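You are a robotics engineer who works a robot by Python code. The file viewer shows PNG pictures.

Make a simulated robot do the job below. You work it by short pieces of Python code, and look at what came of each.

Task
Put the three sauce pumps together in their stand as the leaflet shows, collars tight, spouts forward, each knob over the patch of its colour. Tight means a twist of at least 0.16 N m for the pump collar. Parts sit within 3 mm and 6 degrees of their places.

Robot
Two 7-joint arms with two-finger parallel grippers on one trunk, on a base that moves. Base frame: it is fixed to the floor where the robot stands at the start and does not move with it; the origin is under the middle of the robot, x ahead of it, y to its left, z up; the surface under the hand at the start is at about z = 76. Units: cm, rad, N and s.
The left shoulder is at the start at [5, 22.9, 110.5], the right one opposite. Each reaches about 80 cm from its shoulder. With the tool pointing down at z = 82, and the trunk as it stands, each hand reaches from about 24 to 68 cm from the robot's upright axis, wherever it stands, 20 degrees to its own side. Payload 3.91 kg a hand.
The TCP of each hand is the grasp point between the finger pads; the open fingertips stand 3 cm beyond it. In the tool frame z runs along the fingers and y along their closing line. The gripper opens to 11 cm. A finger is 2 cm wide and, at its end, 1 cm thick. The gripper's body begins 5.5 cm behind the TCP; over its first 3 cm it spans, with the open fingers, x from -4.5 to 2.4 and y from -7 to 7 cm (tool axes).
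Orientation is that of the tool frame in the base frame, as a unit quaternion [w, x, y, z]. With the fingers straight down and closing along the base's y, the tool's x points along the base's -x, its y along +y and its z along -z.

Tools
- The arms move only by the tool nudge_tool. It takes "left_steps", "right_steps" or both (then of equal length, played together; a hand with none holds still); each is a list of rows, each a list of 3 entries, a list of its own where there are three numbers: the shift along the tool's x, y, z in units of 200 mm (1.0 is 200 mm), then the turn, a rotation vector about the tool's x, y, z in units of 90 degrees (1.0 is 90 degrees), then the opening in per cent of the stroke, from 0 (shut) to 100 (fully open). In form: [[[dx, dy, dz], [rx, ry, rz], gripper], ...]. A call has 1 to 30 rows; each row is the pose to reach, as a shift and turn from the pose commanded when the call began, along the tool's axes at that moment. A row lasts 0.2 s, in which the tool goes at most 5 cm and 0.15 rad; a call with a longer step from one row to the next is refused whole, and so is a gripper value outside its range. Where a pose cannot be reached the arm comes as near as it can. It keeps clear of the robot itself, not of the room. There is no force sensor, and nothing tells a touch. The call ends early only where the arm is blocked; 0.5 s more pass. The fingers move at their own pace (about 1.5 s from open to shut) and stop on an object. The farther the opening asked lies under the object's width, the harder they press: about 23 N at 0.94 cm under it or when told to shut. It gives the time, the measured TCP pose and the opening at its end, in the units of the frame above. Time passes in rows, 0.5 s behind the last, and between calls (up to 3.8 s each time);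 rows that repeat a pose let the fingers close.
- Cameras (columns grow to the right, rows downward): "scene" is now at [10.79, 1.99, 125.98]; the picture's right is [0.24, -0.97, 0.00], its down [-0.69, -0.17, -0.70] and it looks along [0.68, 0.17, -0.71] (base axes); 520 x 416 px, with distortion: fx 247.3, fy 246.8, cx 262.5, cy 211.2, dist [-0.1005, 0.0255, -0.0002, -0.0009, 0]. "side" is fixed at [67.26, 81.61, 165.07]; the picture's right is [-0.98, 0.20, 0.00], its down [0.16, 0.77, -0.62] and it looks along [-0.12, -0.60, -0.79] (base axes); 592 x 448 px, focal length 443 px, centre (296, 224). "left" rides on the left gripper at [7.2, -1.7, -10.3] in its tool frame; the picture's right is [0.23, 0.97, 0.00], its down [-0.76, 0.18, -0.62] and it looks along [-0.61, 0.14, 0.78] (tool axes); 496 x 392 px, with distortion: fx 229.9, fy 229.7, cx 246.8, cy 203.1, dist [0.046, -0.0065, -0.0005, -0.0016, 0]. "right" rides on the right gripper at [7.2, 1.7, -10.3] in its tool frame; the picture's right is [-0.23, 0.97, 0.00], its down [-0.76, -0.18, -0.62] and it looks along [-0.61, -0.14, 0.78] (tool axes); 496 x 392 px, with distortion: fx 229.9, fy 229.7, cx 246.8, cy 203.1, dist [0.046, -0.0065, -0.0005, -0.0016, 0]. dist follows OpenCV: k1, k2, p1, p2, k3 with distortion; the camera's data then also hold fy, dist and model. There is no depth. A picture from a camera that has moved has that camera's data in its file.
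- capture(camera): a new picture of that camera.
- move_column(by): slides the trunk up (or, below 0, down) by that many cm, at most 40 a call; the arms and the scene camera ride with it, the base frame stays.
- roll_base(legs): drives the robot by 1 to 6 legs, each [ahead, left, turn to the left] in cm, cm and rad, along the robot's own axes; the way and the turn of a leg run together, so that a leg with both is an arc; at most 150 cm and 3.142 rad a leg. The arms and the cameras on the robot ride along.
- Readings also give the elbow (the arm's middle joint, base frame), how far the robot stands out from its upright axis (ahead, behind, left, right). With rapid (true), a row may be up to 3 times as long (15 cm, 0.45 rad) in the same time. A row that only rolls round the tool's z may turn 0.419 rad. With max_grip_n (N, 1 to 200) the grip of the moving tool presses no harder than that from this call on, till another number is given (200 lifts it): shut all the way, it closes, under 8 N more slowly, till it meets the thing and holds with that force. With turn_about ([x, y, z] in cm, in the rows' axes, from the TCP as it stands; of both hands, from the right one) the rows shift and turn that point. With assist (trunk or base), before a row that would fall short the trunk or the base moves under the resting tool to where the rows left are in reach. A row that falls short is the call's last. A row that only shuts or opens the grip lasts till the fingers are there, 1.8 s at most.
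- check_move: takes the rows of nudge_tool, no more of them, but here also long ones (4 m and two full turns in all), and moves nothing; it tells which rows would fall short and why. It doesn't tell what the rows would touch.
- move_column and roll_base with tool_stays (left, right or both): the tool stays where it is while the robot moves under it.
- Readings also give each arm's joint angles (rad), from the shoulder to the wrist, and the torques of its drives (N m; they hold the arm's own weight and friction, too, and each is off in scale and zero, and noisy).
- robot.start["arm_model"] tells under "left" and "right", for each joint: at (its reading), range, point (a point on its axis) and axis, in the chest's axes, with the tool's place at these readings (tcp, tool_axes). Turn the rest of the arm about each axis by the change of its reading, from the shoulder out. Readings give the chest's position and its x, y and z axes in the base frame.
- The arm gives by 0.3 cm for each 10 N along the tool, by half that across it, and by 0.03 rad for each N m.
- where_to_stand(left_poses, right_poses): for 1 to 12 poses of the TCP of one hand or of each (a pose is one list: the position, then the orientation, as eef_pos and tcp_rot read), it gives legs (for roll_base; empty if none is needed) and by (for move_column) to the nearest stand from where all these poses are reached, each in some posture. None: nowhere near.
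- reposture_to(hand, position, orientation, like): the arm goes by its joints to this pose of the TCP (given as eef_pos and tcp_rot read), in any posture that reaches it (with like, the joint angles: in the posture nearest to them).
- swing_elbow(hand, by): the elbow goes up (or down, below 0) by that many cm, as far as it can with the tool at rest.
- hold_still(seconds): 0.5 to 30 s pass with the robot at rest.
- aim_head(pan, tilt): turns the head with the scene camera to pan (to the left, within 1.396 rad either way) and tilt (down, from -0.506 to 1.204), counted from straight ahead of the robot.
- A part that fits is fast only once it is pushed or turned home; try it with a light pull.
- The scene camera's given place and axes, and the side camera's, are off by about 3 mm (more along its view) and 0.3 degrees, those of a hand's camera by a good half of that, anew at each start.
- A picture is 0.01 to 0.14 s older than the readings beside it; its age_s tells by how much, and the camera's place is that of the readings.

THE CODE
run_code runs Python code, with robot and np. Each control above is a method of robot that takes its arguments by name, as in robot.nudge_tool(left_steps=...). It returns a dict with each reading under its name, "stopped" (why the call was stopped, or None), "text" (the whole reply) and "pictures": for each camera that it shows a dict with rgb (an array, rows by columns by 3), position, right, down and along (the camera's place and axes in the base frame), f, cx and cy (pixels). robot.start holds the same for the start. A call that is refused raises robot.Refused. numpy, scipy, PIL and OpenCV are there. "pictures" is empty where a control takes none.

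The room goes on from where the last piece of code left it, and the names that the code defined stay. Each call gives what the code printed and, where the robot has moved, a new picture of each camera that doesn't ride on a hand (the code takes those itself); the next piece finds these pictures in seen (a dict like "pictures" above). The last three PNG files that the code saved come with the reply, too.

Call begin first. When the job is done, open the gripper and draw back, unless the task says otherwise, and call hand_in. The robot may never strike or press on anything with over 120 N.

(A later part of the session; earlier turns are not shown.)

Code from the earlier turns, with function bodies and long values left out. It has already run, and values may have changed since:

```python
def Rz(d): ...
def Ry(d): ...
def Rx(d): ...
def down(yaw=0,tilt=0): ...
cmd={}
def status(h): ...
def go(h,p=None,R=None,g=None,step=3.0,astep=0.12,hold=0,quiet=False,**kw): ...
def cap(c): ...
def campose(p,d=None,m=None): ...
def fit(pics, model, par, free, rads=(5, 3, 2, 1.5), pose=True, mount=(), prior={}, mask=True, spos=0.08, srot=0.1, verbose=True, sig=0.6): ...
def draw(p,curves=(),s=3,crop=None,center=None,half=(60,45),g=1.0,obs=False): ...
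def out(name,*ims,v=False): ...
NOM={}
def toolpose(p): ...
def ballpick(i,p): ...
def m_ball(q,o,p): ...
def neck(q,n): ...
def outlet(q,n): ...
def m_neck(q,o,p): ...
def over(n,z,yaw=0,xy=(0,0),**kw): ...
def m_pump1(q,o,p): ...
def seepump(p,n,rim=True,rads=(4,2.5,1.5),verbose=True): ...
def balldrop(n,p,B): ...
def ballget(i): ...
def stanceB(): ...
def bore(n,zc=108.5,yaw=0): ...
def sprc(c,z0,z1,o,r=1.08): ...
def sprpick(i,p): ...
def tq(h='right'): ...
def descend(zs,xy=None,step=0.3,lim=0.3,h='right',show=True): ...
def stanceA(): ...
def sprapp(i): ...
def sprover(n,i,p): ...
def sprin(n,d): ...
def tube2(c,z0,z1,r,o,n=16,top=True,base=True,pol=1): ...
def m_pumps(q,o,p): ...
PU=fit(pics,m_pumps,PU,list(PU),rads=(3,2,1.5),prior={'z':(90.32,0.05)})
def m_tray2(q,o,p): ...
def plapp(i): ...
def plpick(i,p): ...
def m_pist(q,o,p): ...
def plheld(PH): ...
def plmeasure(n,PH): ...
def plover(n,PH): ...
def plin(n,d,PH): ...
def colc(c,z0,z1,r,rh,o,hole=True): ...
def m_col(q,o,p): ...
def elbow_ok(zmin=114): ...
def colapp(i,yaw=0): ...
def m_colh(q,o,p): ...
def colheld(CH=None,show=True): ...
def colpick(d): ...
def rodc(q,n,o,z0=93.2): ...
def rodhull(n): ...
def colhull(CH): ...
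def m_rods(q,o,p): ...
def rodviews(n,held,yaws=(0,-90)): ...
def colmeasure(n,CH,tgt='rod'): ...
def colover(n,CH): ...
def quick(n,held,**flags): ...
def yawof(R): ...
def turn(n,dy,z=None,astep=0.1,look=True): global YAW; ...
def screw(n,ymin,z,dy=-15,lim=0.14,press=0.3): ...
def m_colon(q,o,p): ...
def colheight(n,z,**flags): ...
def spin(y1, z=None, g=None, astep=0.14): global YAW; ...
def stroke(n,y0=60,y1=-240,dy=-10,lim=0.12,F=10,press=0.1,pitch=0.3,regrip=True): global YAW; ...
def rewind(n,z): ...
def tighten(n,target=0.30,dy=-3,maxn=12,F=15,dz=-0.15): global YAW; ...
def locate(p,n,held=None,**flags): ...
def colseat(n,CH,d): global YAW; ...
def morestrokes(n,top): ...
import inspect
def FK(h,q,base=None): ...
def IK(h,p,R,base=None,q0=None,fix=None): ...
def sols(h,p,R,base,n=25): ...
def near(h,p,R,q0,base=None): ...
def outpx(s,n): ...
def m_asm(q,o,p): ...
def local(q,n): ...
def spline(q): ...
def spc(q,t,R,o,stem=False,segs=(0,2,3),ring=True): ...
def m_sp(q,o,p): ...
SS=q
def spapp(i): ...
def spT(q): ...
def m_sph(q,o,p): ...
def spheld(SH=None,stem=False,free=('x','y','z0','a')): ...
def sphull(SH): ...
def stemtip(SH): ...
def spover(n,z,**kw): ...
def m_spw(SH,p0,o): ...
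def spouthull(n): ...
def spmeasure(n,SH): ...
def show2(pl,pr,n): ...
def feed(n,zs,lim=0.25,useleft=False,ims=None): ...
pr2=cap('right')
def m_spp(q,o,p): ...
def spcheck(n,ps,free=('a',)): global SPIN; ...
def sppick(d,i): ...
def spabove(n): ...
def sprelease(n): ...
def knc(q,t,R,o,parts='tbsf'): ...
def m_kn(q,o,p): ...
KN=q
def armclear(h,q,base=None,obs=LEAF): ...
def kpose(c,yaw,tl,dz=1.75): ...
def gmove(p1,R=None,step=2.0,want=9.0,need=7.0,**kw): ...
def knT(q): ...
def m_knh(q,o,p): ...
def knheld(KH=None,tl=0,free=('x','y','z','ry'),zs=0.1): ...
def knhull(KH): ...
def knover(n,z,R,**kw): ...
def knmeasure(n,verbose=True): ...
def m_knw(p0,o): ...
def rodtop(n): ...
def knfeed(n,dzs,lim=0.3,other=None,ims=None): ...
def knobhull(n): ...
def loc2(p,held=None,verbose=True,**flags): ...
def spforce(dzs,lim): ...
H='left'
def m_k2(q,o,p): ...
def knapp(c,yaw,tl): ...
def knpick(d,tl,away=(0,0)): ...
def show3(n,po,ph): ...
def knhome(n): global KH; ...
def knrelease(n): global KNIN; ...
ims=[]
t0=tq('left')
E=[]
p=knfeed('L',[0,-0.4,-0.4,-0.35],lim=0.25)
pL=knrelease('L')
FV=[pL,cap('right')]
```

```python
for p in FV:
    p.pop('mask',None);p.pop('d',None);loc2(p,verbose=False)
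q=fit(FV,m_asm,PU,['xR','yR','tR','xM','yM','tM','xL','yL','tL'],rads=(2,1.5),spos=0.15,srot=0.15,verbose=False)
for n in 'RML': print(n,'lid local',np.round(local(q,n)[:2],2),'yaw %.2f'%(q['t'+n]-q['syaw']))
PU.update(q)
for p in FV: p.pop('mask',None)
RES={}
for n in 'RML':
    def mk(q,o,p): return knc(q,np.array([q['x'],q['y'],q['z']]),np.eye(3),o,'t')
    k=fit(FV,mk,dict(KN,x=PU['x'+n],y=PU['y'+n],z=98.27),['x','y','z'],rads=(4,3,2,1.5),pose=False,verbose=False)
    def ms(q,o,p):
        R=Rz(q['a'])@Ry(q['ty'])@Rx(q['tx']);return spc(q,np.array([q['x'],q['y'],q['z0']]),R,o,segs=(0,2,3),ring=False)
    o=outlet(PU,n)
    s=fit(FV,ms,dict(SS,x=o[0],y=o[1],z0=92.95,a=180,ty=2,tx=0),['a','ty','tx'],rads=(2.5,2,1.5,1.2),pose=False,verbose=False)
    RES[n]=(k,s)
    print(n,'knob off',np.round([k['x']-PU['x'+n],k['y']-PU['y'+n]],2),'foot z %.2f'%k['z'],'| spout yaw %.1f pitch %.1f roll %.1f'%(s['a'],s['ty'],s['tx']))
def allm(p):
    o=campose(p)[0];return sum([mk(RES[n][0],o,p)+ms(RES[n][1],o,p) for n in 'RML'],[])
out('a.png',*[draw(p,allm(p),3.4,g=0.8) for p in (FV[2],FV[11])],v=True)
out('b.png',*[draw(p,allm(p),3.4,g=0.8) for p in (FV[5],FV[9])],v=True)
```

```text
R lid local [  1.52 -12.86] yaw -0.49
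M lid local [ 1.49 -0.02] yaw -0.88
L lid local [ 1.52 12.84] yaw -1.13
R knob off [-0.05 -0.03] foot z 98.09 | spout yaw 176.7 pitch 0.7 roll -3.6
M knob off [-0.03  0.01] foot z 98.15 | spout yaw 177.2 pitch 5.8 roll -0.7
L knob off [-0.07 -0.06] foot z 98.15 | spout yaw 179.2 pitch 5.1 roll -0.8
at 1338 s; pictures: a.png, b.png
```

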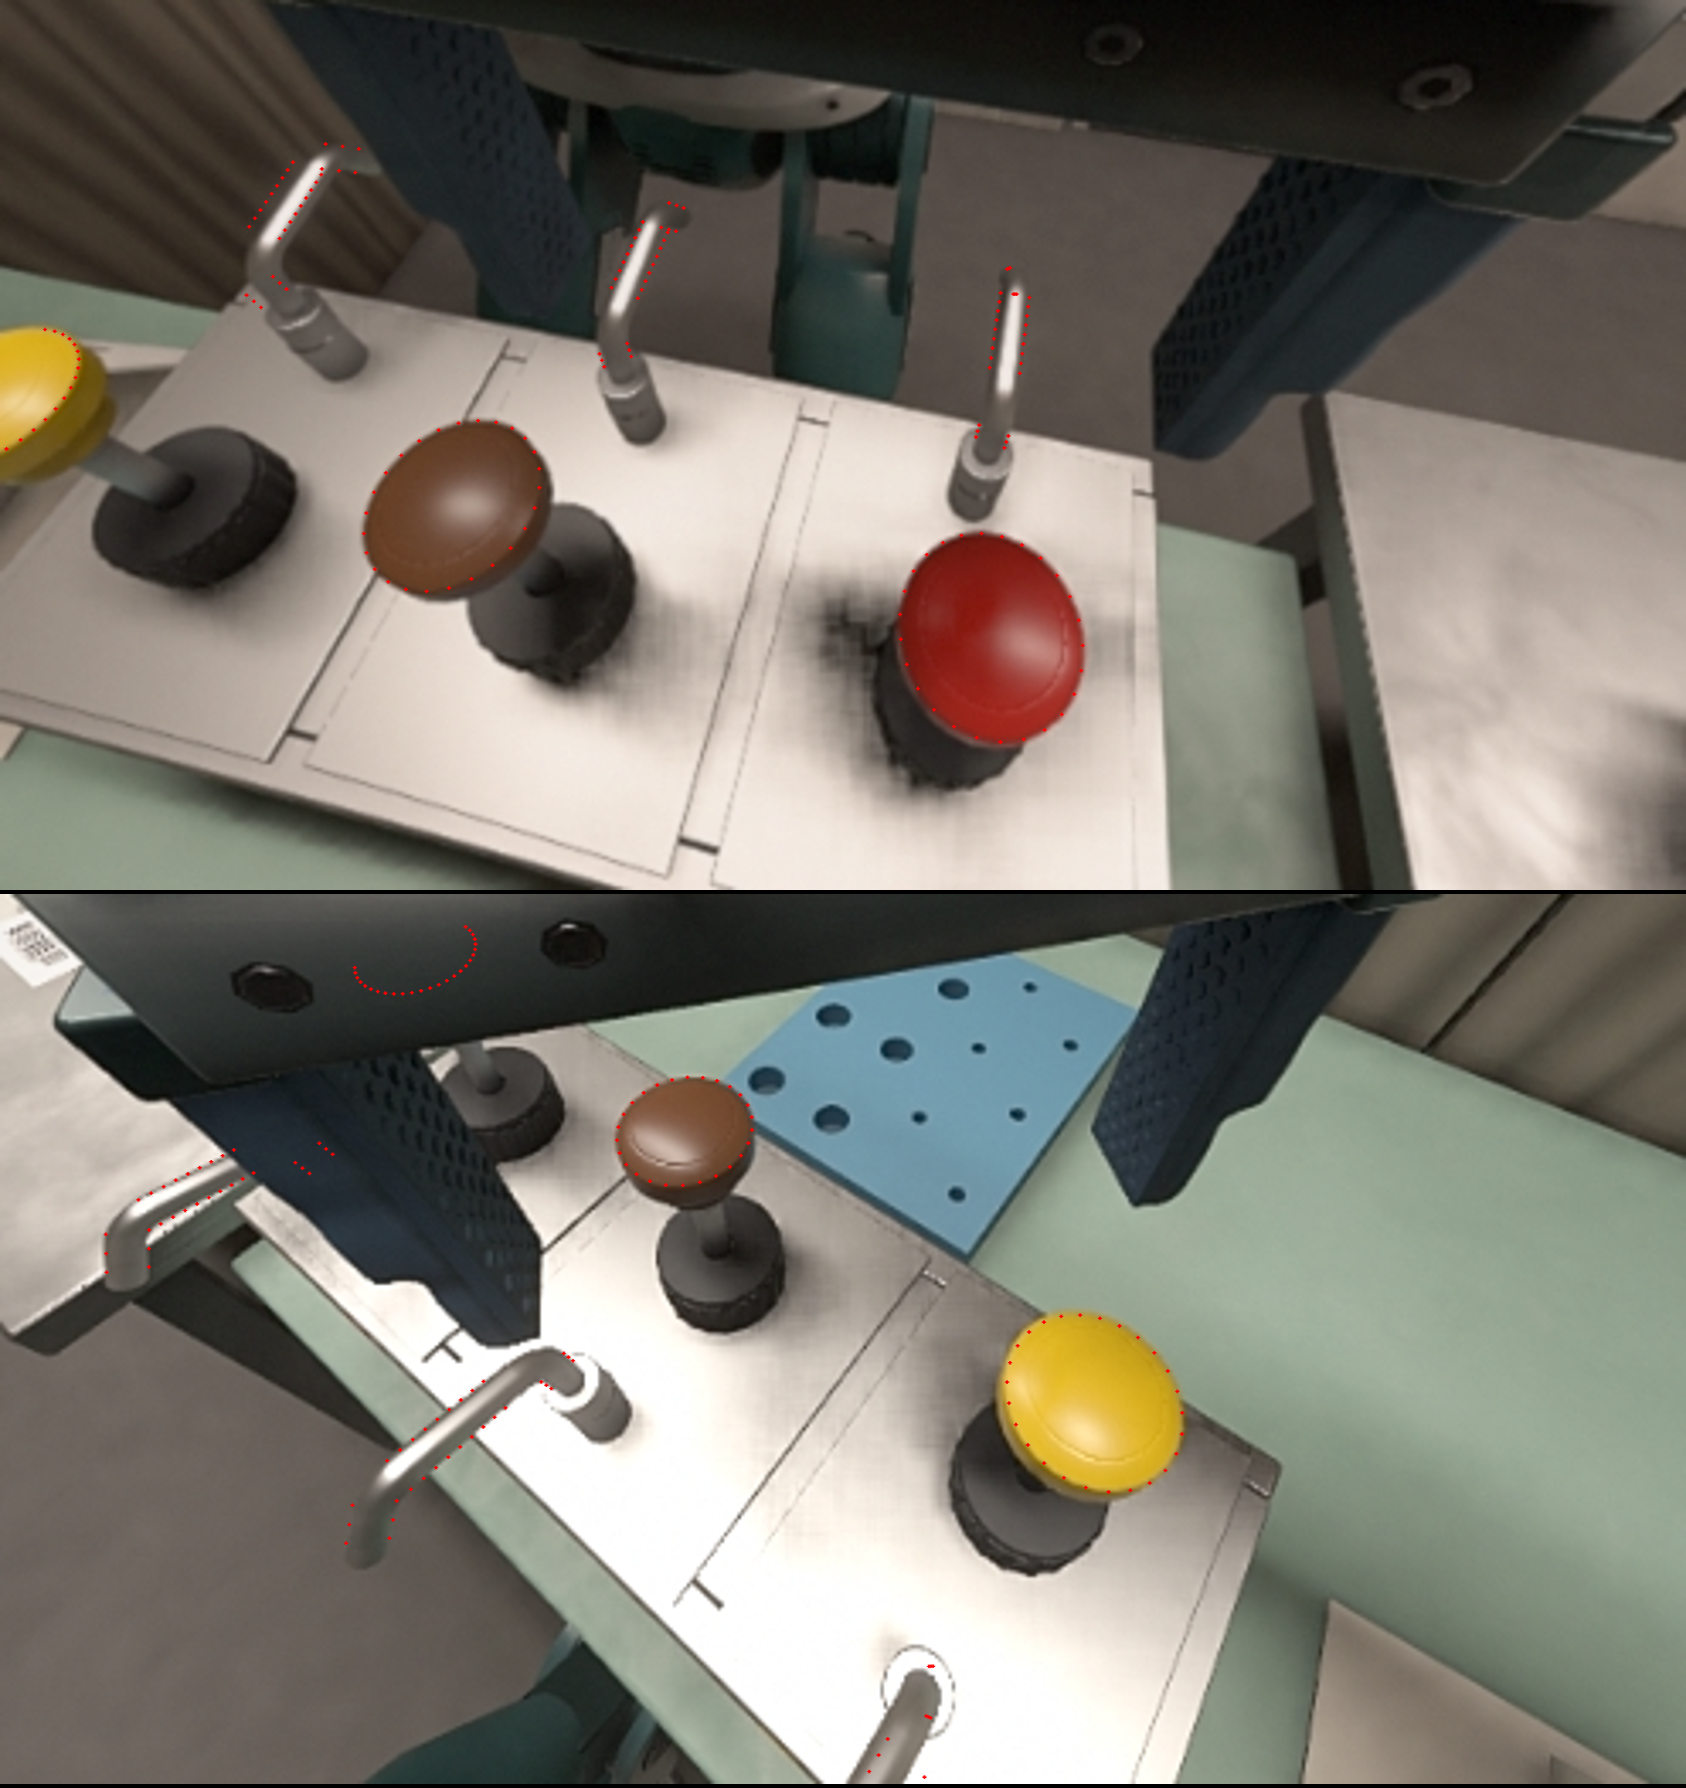

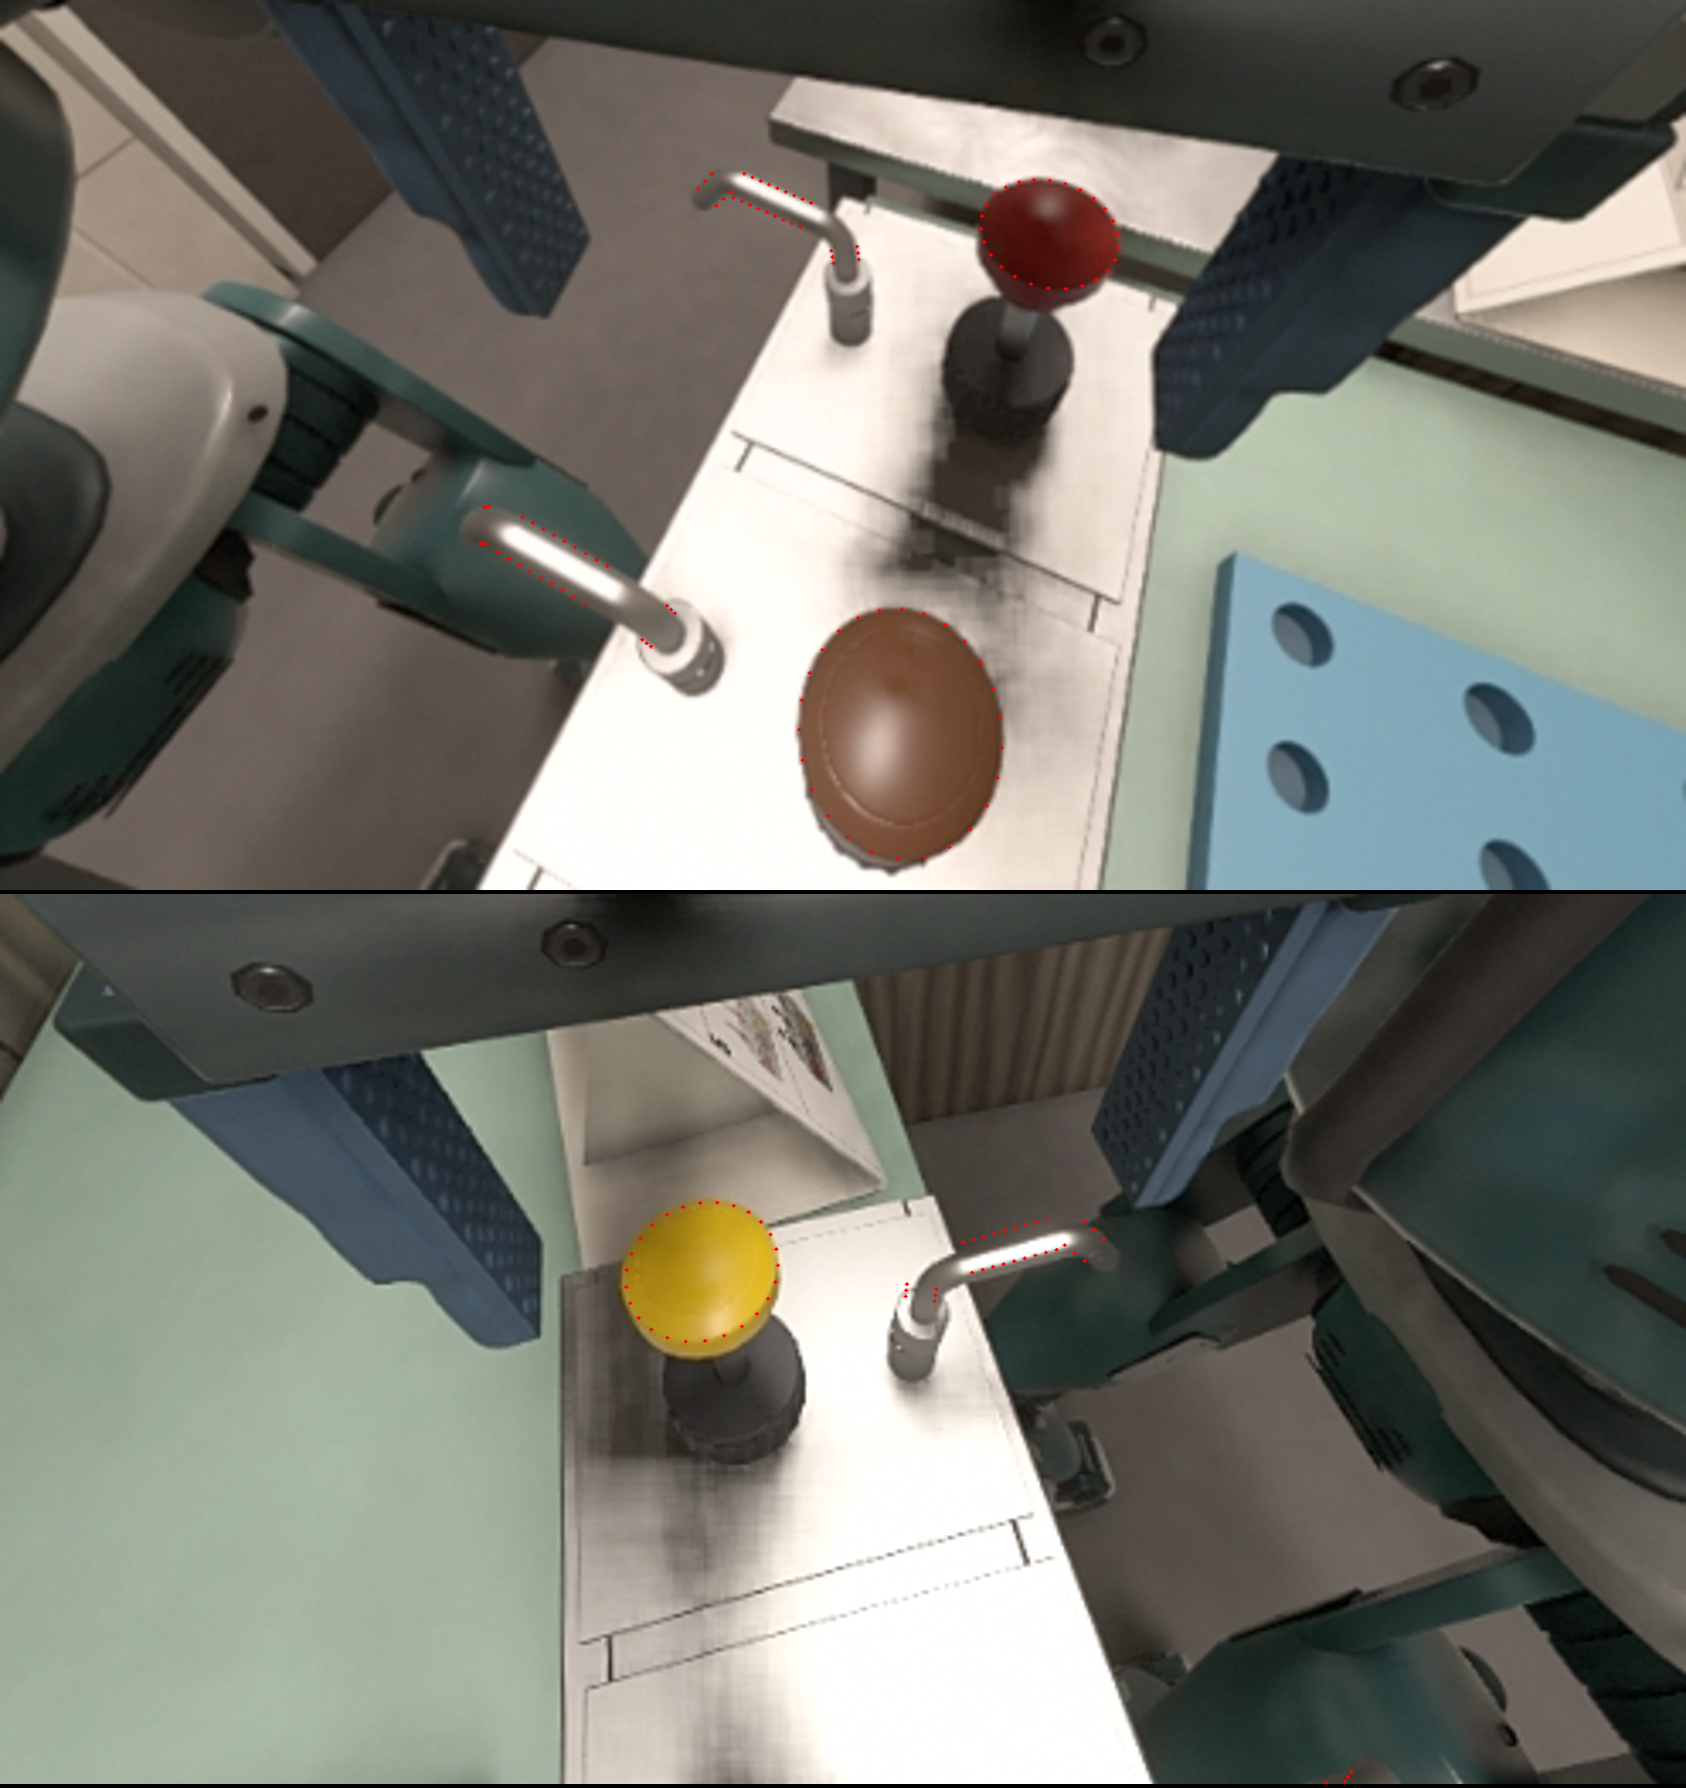

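```python
YV={}
R=down(-180,0);off=R@NOM['right'][0]
go('right',[50,16,110],down(-70,0),g=60,quiet=True)
go('left',[50,60,110],down(90,0),quiet=True)
for n in 'RML':
    o=outlet(PU,n)
    go('right',[41.5,o[1]-off[1],106.5],R,step=2.5,hold=1,quiet=True);elbow_ok(118)
    p=cap('right');loc2(p);YV[n]=p;print(n,campose(p)[0],o)
def ideal(n,p,a=180,ty=3,tx=0,dz=-0.1):
    o=outlet(PU,n);return spc(SS,o+[0,0,dz],Rz(a)@Ry(ty)@Rx(tx),campose(p)[0],segs=(0,1,2),ring=False)
out('a.png',*[draw(YV[n],ideal(n,YV[n]),10,center=outlet(PU,n)+[-2,0,3],half=(30,60),g=0.6) for n in 'RML'])
```

```text
located: n=97 med=0.16 d= [-0.084 -0.182 -0.022 -0.028  0.107  0.025] true-cmd [ 0.027 -0.096 -0.172] rot [-0.145  0.138 -0.181]
R [ 48.726  14.489 116.741] [41.856 14.459 92.916]
  located: n=97 med=0.15 d= [ 0.068 -0.044  0.147 -0.061  0.043 -0.058] true-cmd [-0.011 -0.02  -0.087] rot [-0.231  0.206 -0.069]
M [ 48.703  27.483 116.819] [41.714 27.348 92.916]
Traceback (most recent call last):
  File "code169", line 7, in <module>
    go('right',[41.5,o[1]-off[1],106.5],R,step=2.5,hold=1,quiet=True);elbow_ok(118)
    ~~^^^^^^^^^^^^^^^^^^^^^^^^^^^^^^^^^^^^^^^^^^^^^^^^^^^^^^^^^^^^^^^
  File "code3", line 52, in go
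    return play(h,ps,quiet,**kw)
  File "code15", line 9, in play
    if 'every row is in reach' not in t: raise RuntimeError('not moved: '+t)
                                         ^^^^^^^^^^^^^^^^^^^^^^^^^^^^^^^^^^^
RuntimeError: not moved: right hand would fall short: row 4, 5, 6, 7 (row 4: the arm would meet the robot's body; short by 1.1 cm and 0.0 rad; no clear posture reaches the last pose from here; it does with the base 0.0 cm ahead and 10.0 to the left; it does with the tool turned by [0.262, 0.0, 0.0] rad about the base axes; with assist the robot looks for a place from which the rows are in reach)
at 1349 s; pictures: scene, side
```

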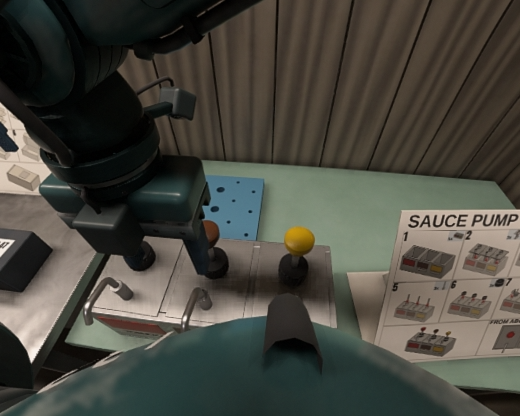

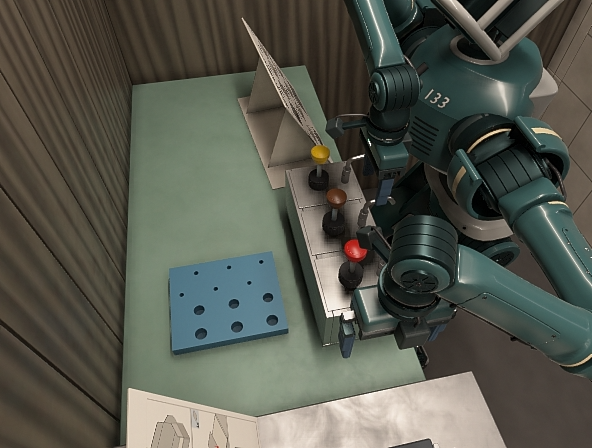

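```python
def ideal(n,p,a=180,ty=3,tx=0,dz=-0.1): return spc(SS,outlet(PU,n)+[0,0,dz],Rz(a)@Ry(ty)@Rx(tx),campose(p)[0],segs=(0,1,2),ring=False)
ims=[draw(YV[n],ideal(n,YV[n]),10,center=outlet(PU,n)+[-2,0,3],half=(30,60),g=0.6) for n in 'RM']
out('yaw',*ims)
import inspect
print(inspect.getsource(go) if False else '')
status()
```

```text
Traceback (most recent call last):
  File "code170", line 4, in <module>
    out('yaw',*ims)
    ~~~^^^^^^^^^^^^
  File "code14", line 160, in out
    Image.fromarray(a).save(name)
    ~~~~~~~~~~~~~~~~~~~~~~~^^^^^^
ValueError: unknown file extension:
at 1349 s; pictures: none, as the robot has not moved
```

```python
out('yaw.png',*ims)
status()
```

```text
Traceback (most recent call last):
  File "code171", line 3, in <module>
    status()
    ~~~~~~^^
TypeError: status() missing 1 required positional argument: 'h'
at 1349 s; pictures: yaw.png
```

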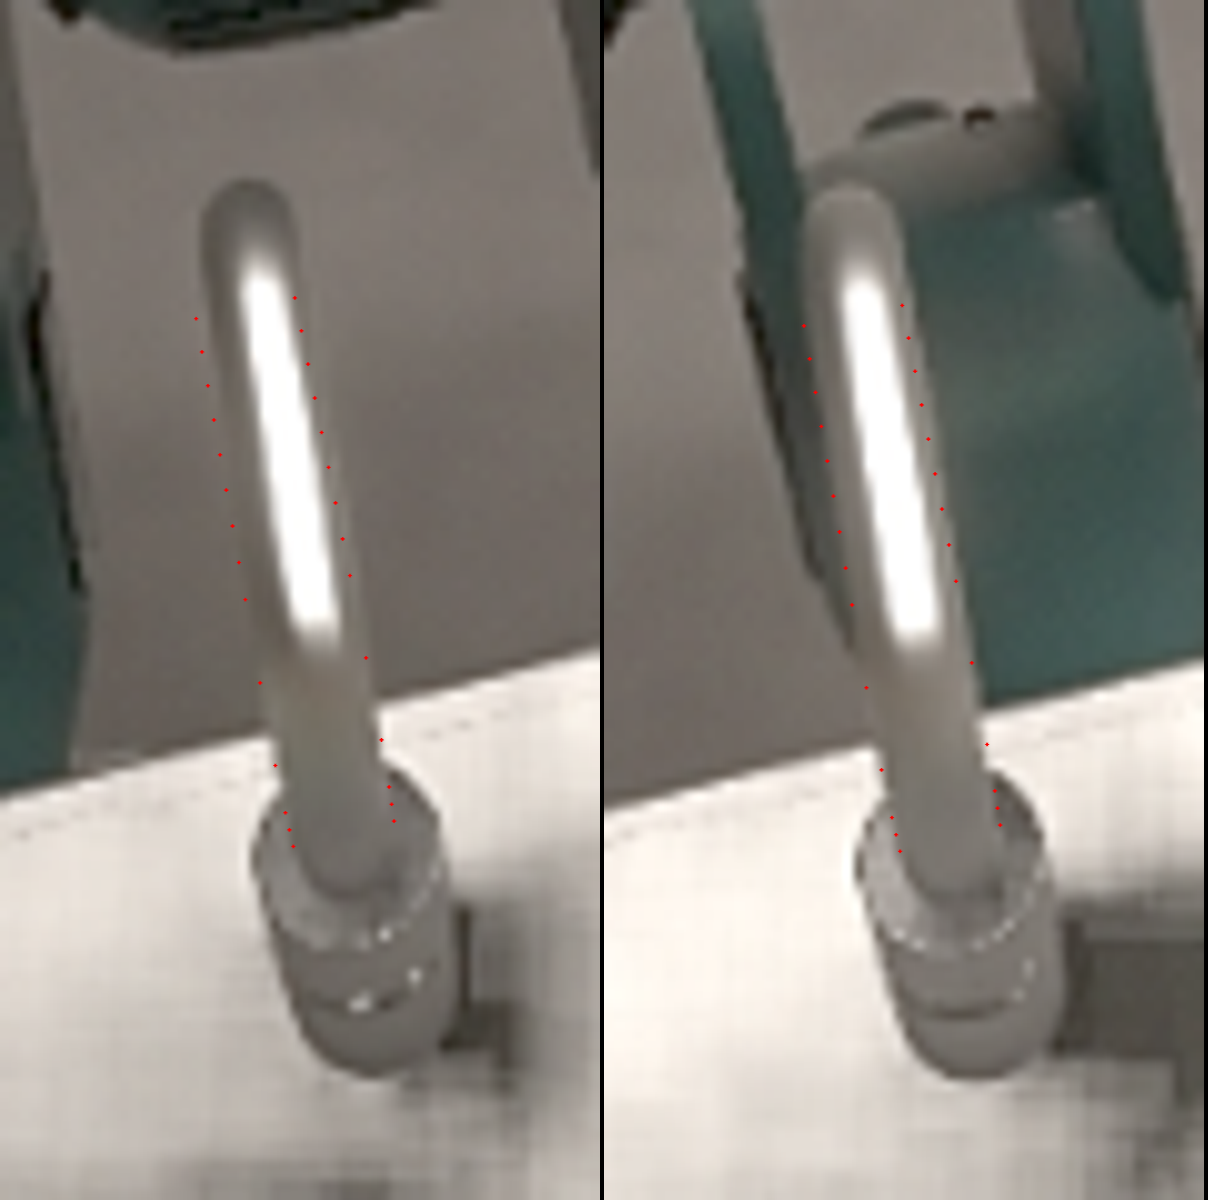

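```python
ims=[]
for p in (pr2,FV[2]):
    print(np.round(p['position'],1))
    ims.append(draw(p,ideal('L',p),10,center=outlet(PU,'L')+[-2,0,3],half=(30,50),g=0.6))
out('yawL.png',*ims)
for i,p in enumerate(FV): print(i,np.round(p['position'],1))
status('right');status('left')
```

```text
[ 48.5  38.5 116.4]
[ 52.2  37.8 120.1]
0 [ 56.8  41.6 119.1]
1 [ 57.   -4.  112.9]
2 [ 52.2  37.8 120.1]
3 [ 51.4  27.9 120.3]
4 [ 46.8  38.6 119.2]
5 [ 48.   25.3 119.2]
6 [ 40.6  30.  119.2]
7 [ 39.7  22.4 119.3]
8 [ 51.2  14.4 120.2]
9 [ 46.6  24.4 119.2]
10 [ 39.6  19.7 119.2]
11 [ 39.9  15.6 119.1]
at 1349 s; pictures: yawL.png
```

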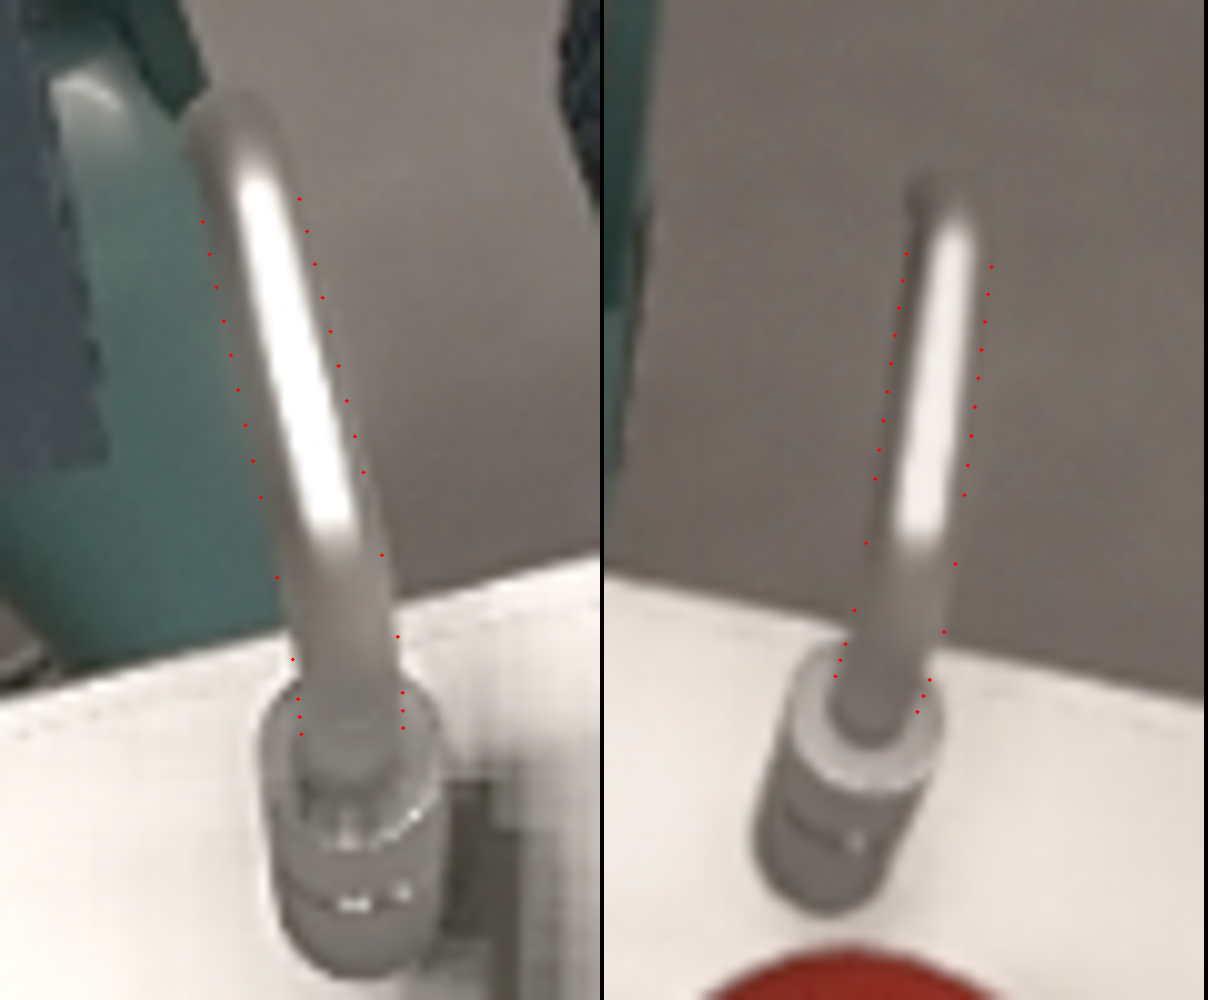

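```python
print(status('right'))
go('right',[41.5,29.0,114],down(-180),g=100)
print(status('right'))
go('right',[50,10,115],down(-180),g=100)
print(status('right'))
```

```text
right t=1348.8 pos=[ 41.5   29.03 106.41] err=[ 0.    -0.018 -0.09 ] roterr(deg)=[-0.344  0.115 -0.   ] gap=6.6 q=[ 2.454 -0.162 -1.773  1.773 -0.705  1.166  1.649]
right t=1349.8 pos=[ 41.52  29.12 113.81] err=[ 0.02  0.12 -0.19] roterr(deg)=[-0.344 -0.    -0.   ] gap=10.98 q=[ 2.529 -0.11  -1.686  1.642 -0.609  1.36   1.583] elbow [40.79, -0.42, 137.74]
right t=1349.8 pos=[ 41.52  29.12 113.81] err=[ 0.02  0.12 -0.19] roterr(deg)=[-0.344 -0.    -0.   ] gap=10.98 q=[ 2.529 -0.11  -1.686  1.642 -0.609  1.36   1.583]
right t=1351.7 pos=[ 50.12  10.04 114.85] err=[ 0.12  0.04 -0.15] roterr(deg)=[-0.344  0.115 -0.   ] gap=10.98 q=[ 2.473  0.48  -1.845  1.936 -0.77   1.497  1.307] elbow [40.63, -18.31, 134.69]
right t=1351.7 pos=[ 50.12  10.04 114.85] err=[ 0.12  0.04 -0.15] roterr(deg)=[-0.344  0.115 -0.   ] gap=10.98 q=[ 2.473  0.48  -1.845  1.936 -0.77   1.497  1.307]
at 1352 s; pictures: scene, side
```

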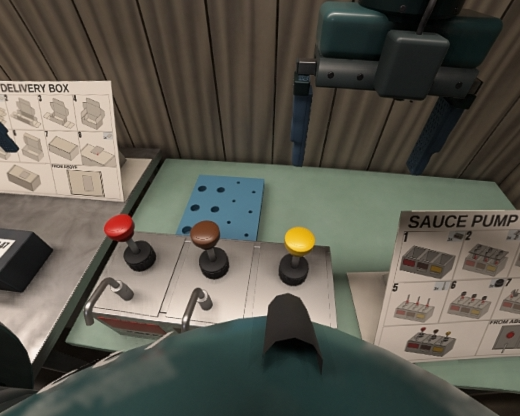

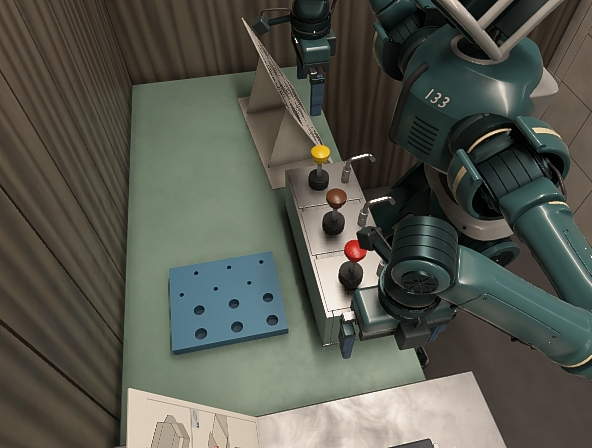

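```python
r=robot.roll_base(legs=[[-16,0,0]])
print(r['text'][:900])
r=robot.aim_head(pan=0.0,tilt=0.72)
p=cap('scene')
from PIL import Image
Image.fromarray(p['rgb']).resize((1560,1248),Image.LANCZOS).save('final_scene.png')
```

```text
time: 1353.4
left_eef_pos: [34.12, 60.04, 109.81]
left_tcp_rot: [-0.003, -0.705, 0.709, -0.001]
left_finger_gap: 10.96
left_joint angles: [2.552, 1.517, -2.039, 1.95, -1.314, 2.028, -1.094]
left_joint torques: [6.68, -8.59, 4.57, -0.47, -0.04, 0.03, 0.02]
left_elbow: [9.59, 70.61, 115.16]
right_eef_pos: [34.26, 10.02, 114.88]
right_tcp_rot: [0.003, 1.0, 0.0, 0.0]
right_finger_gap: 10.98
right_joint angles: [2.475, 0.48, -1.845, 1.934, -0.768, 1.497, 1.309]
right_joint torques: [8.82, -0.4, 4.12, -3.66, -0.05, -0.07, -0.03]
right_elbow: [25.57, -18.49, 134.58]
trunk travel left (down, up): [-34.8, 15.5]
robot x, y, heading: [2.02, 17.13, 0.002]
stands out: [42.2, 29.5, 59.7, 41.8]
chest position: [2.15, 16.96, 112.85]
chest axes: [[1.0, 0.0018, 0.0003], [-0.0018, 1.0, 0.0], [-0.0003, 0.0, 1.0]]
head pan, tilt: [0.099, 0.848]
at 1355 s; pictures: scene, side, final_scene.png
```

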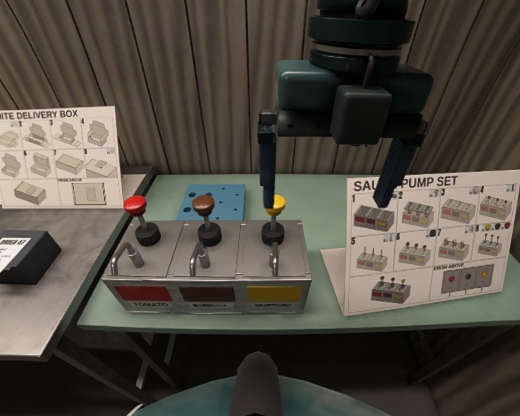

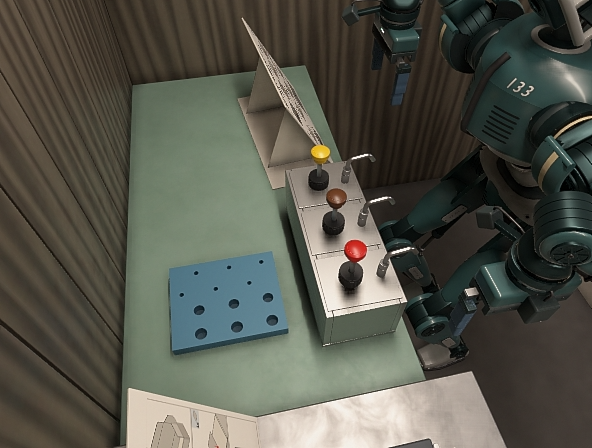

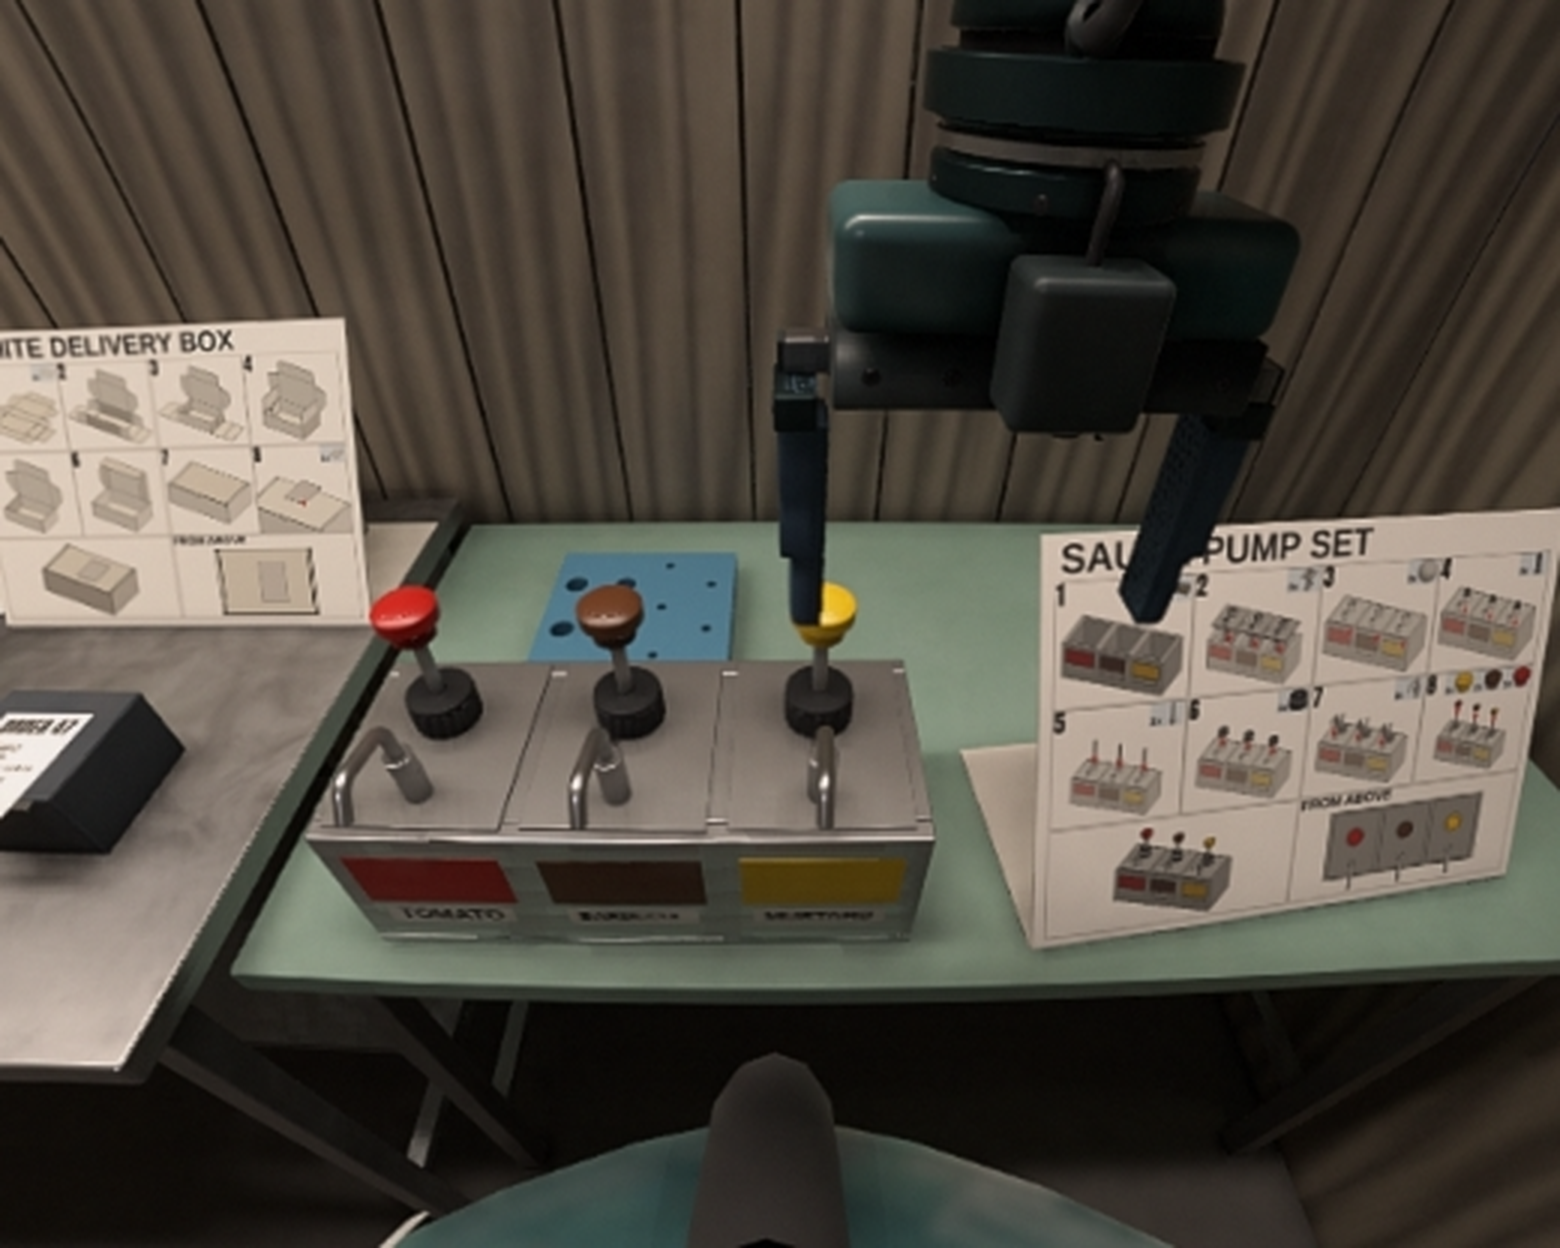

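```python
a=cap('side')['rgb'].astype(float)
robot.hold_still(seconds=5)
b=cap('side')['rgb'].astype(float)
import cv2
d=np.abs(cv2.GaussianBlur(a,(3,3),0)-cv2.GaussianBlur(b,(3,3),0)).mean(2)[135:350,280:420]
print(d.mean(),d.max())
Image.fromarray(b.astype(np.uint8)[130:355,270:430]).resize((800,1125),Image.LANCZOS).save('final_side.png')
```

```text
0.49047203765227015 10.9375
at 1360 s; pictures: scene, side, final_side.png
```

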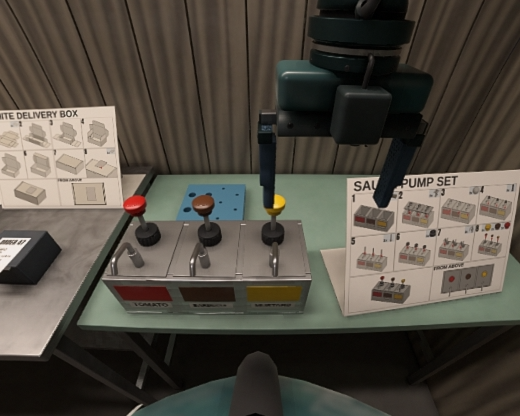

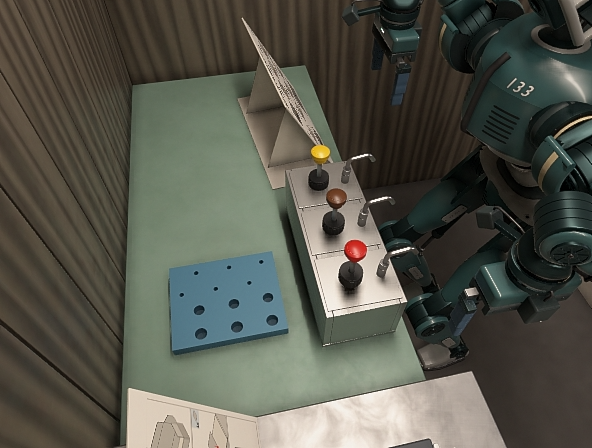

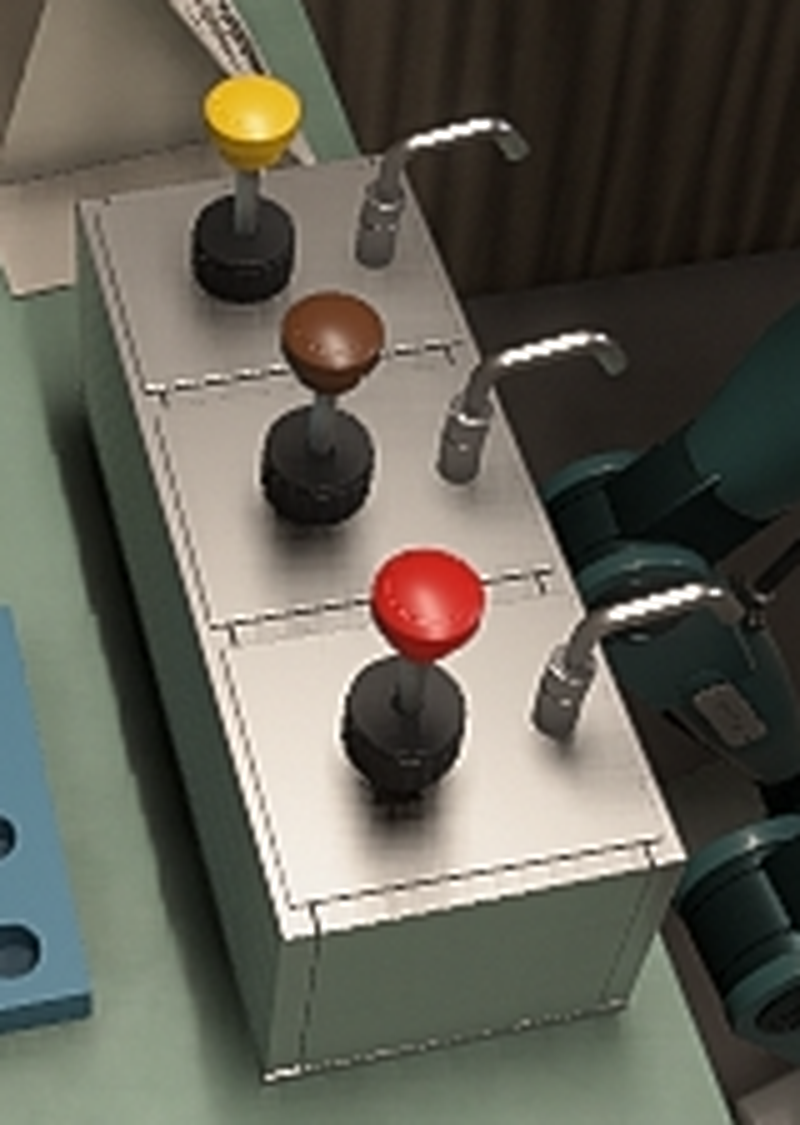

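Request:
hand_in()

```text
Handed in.
```

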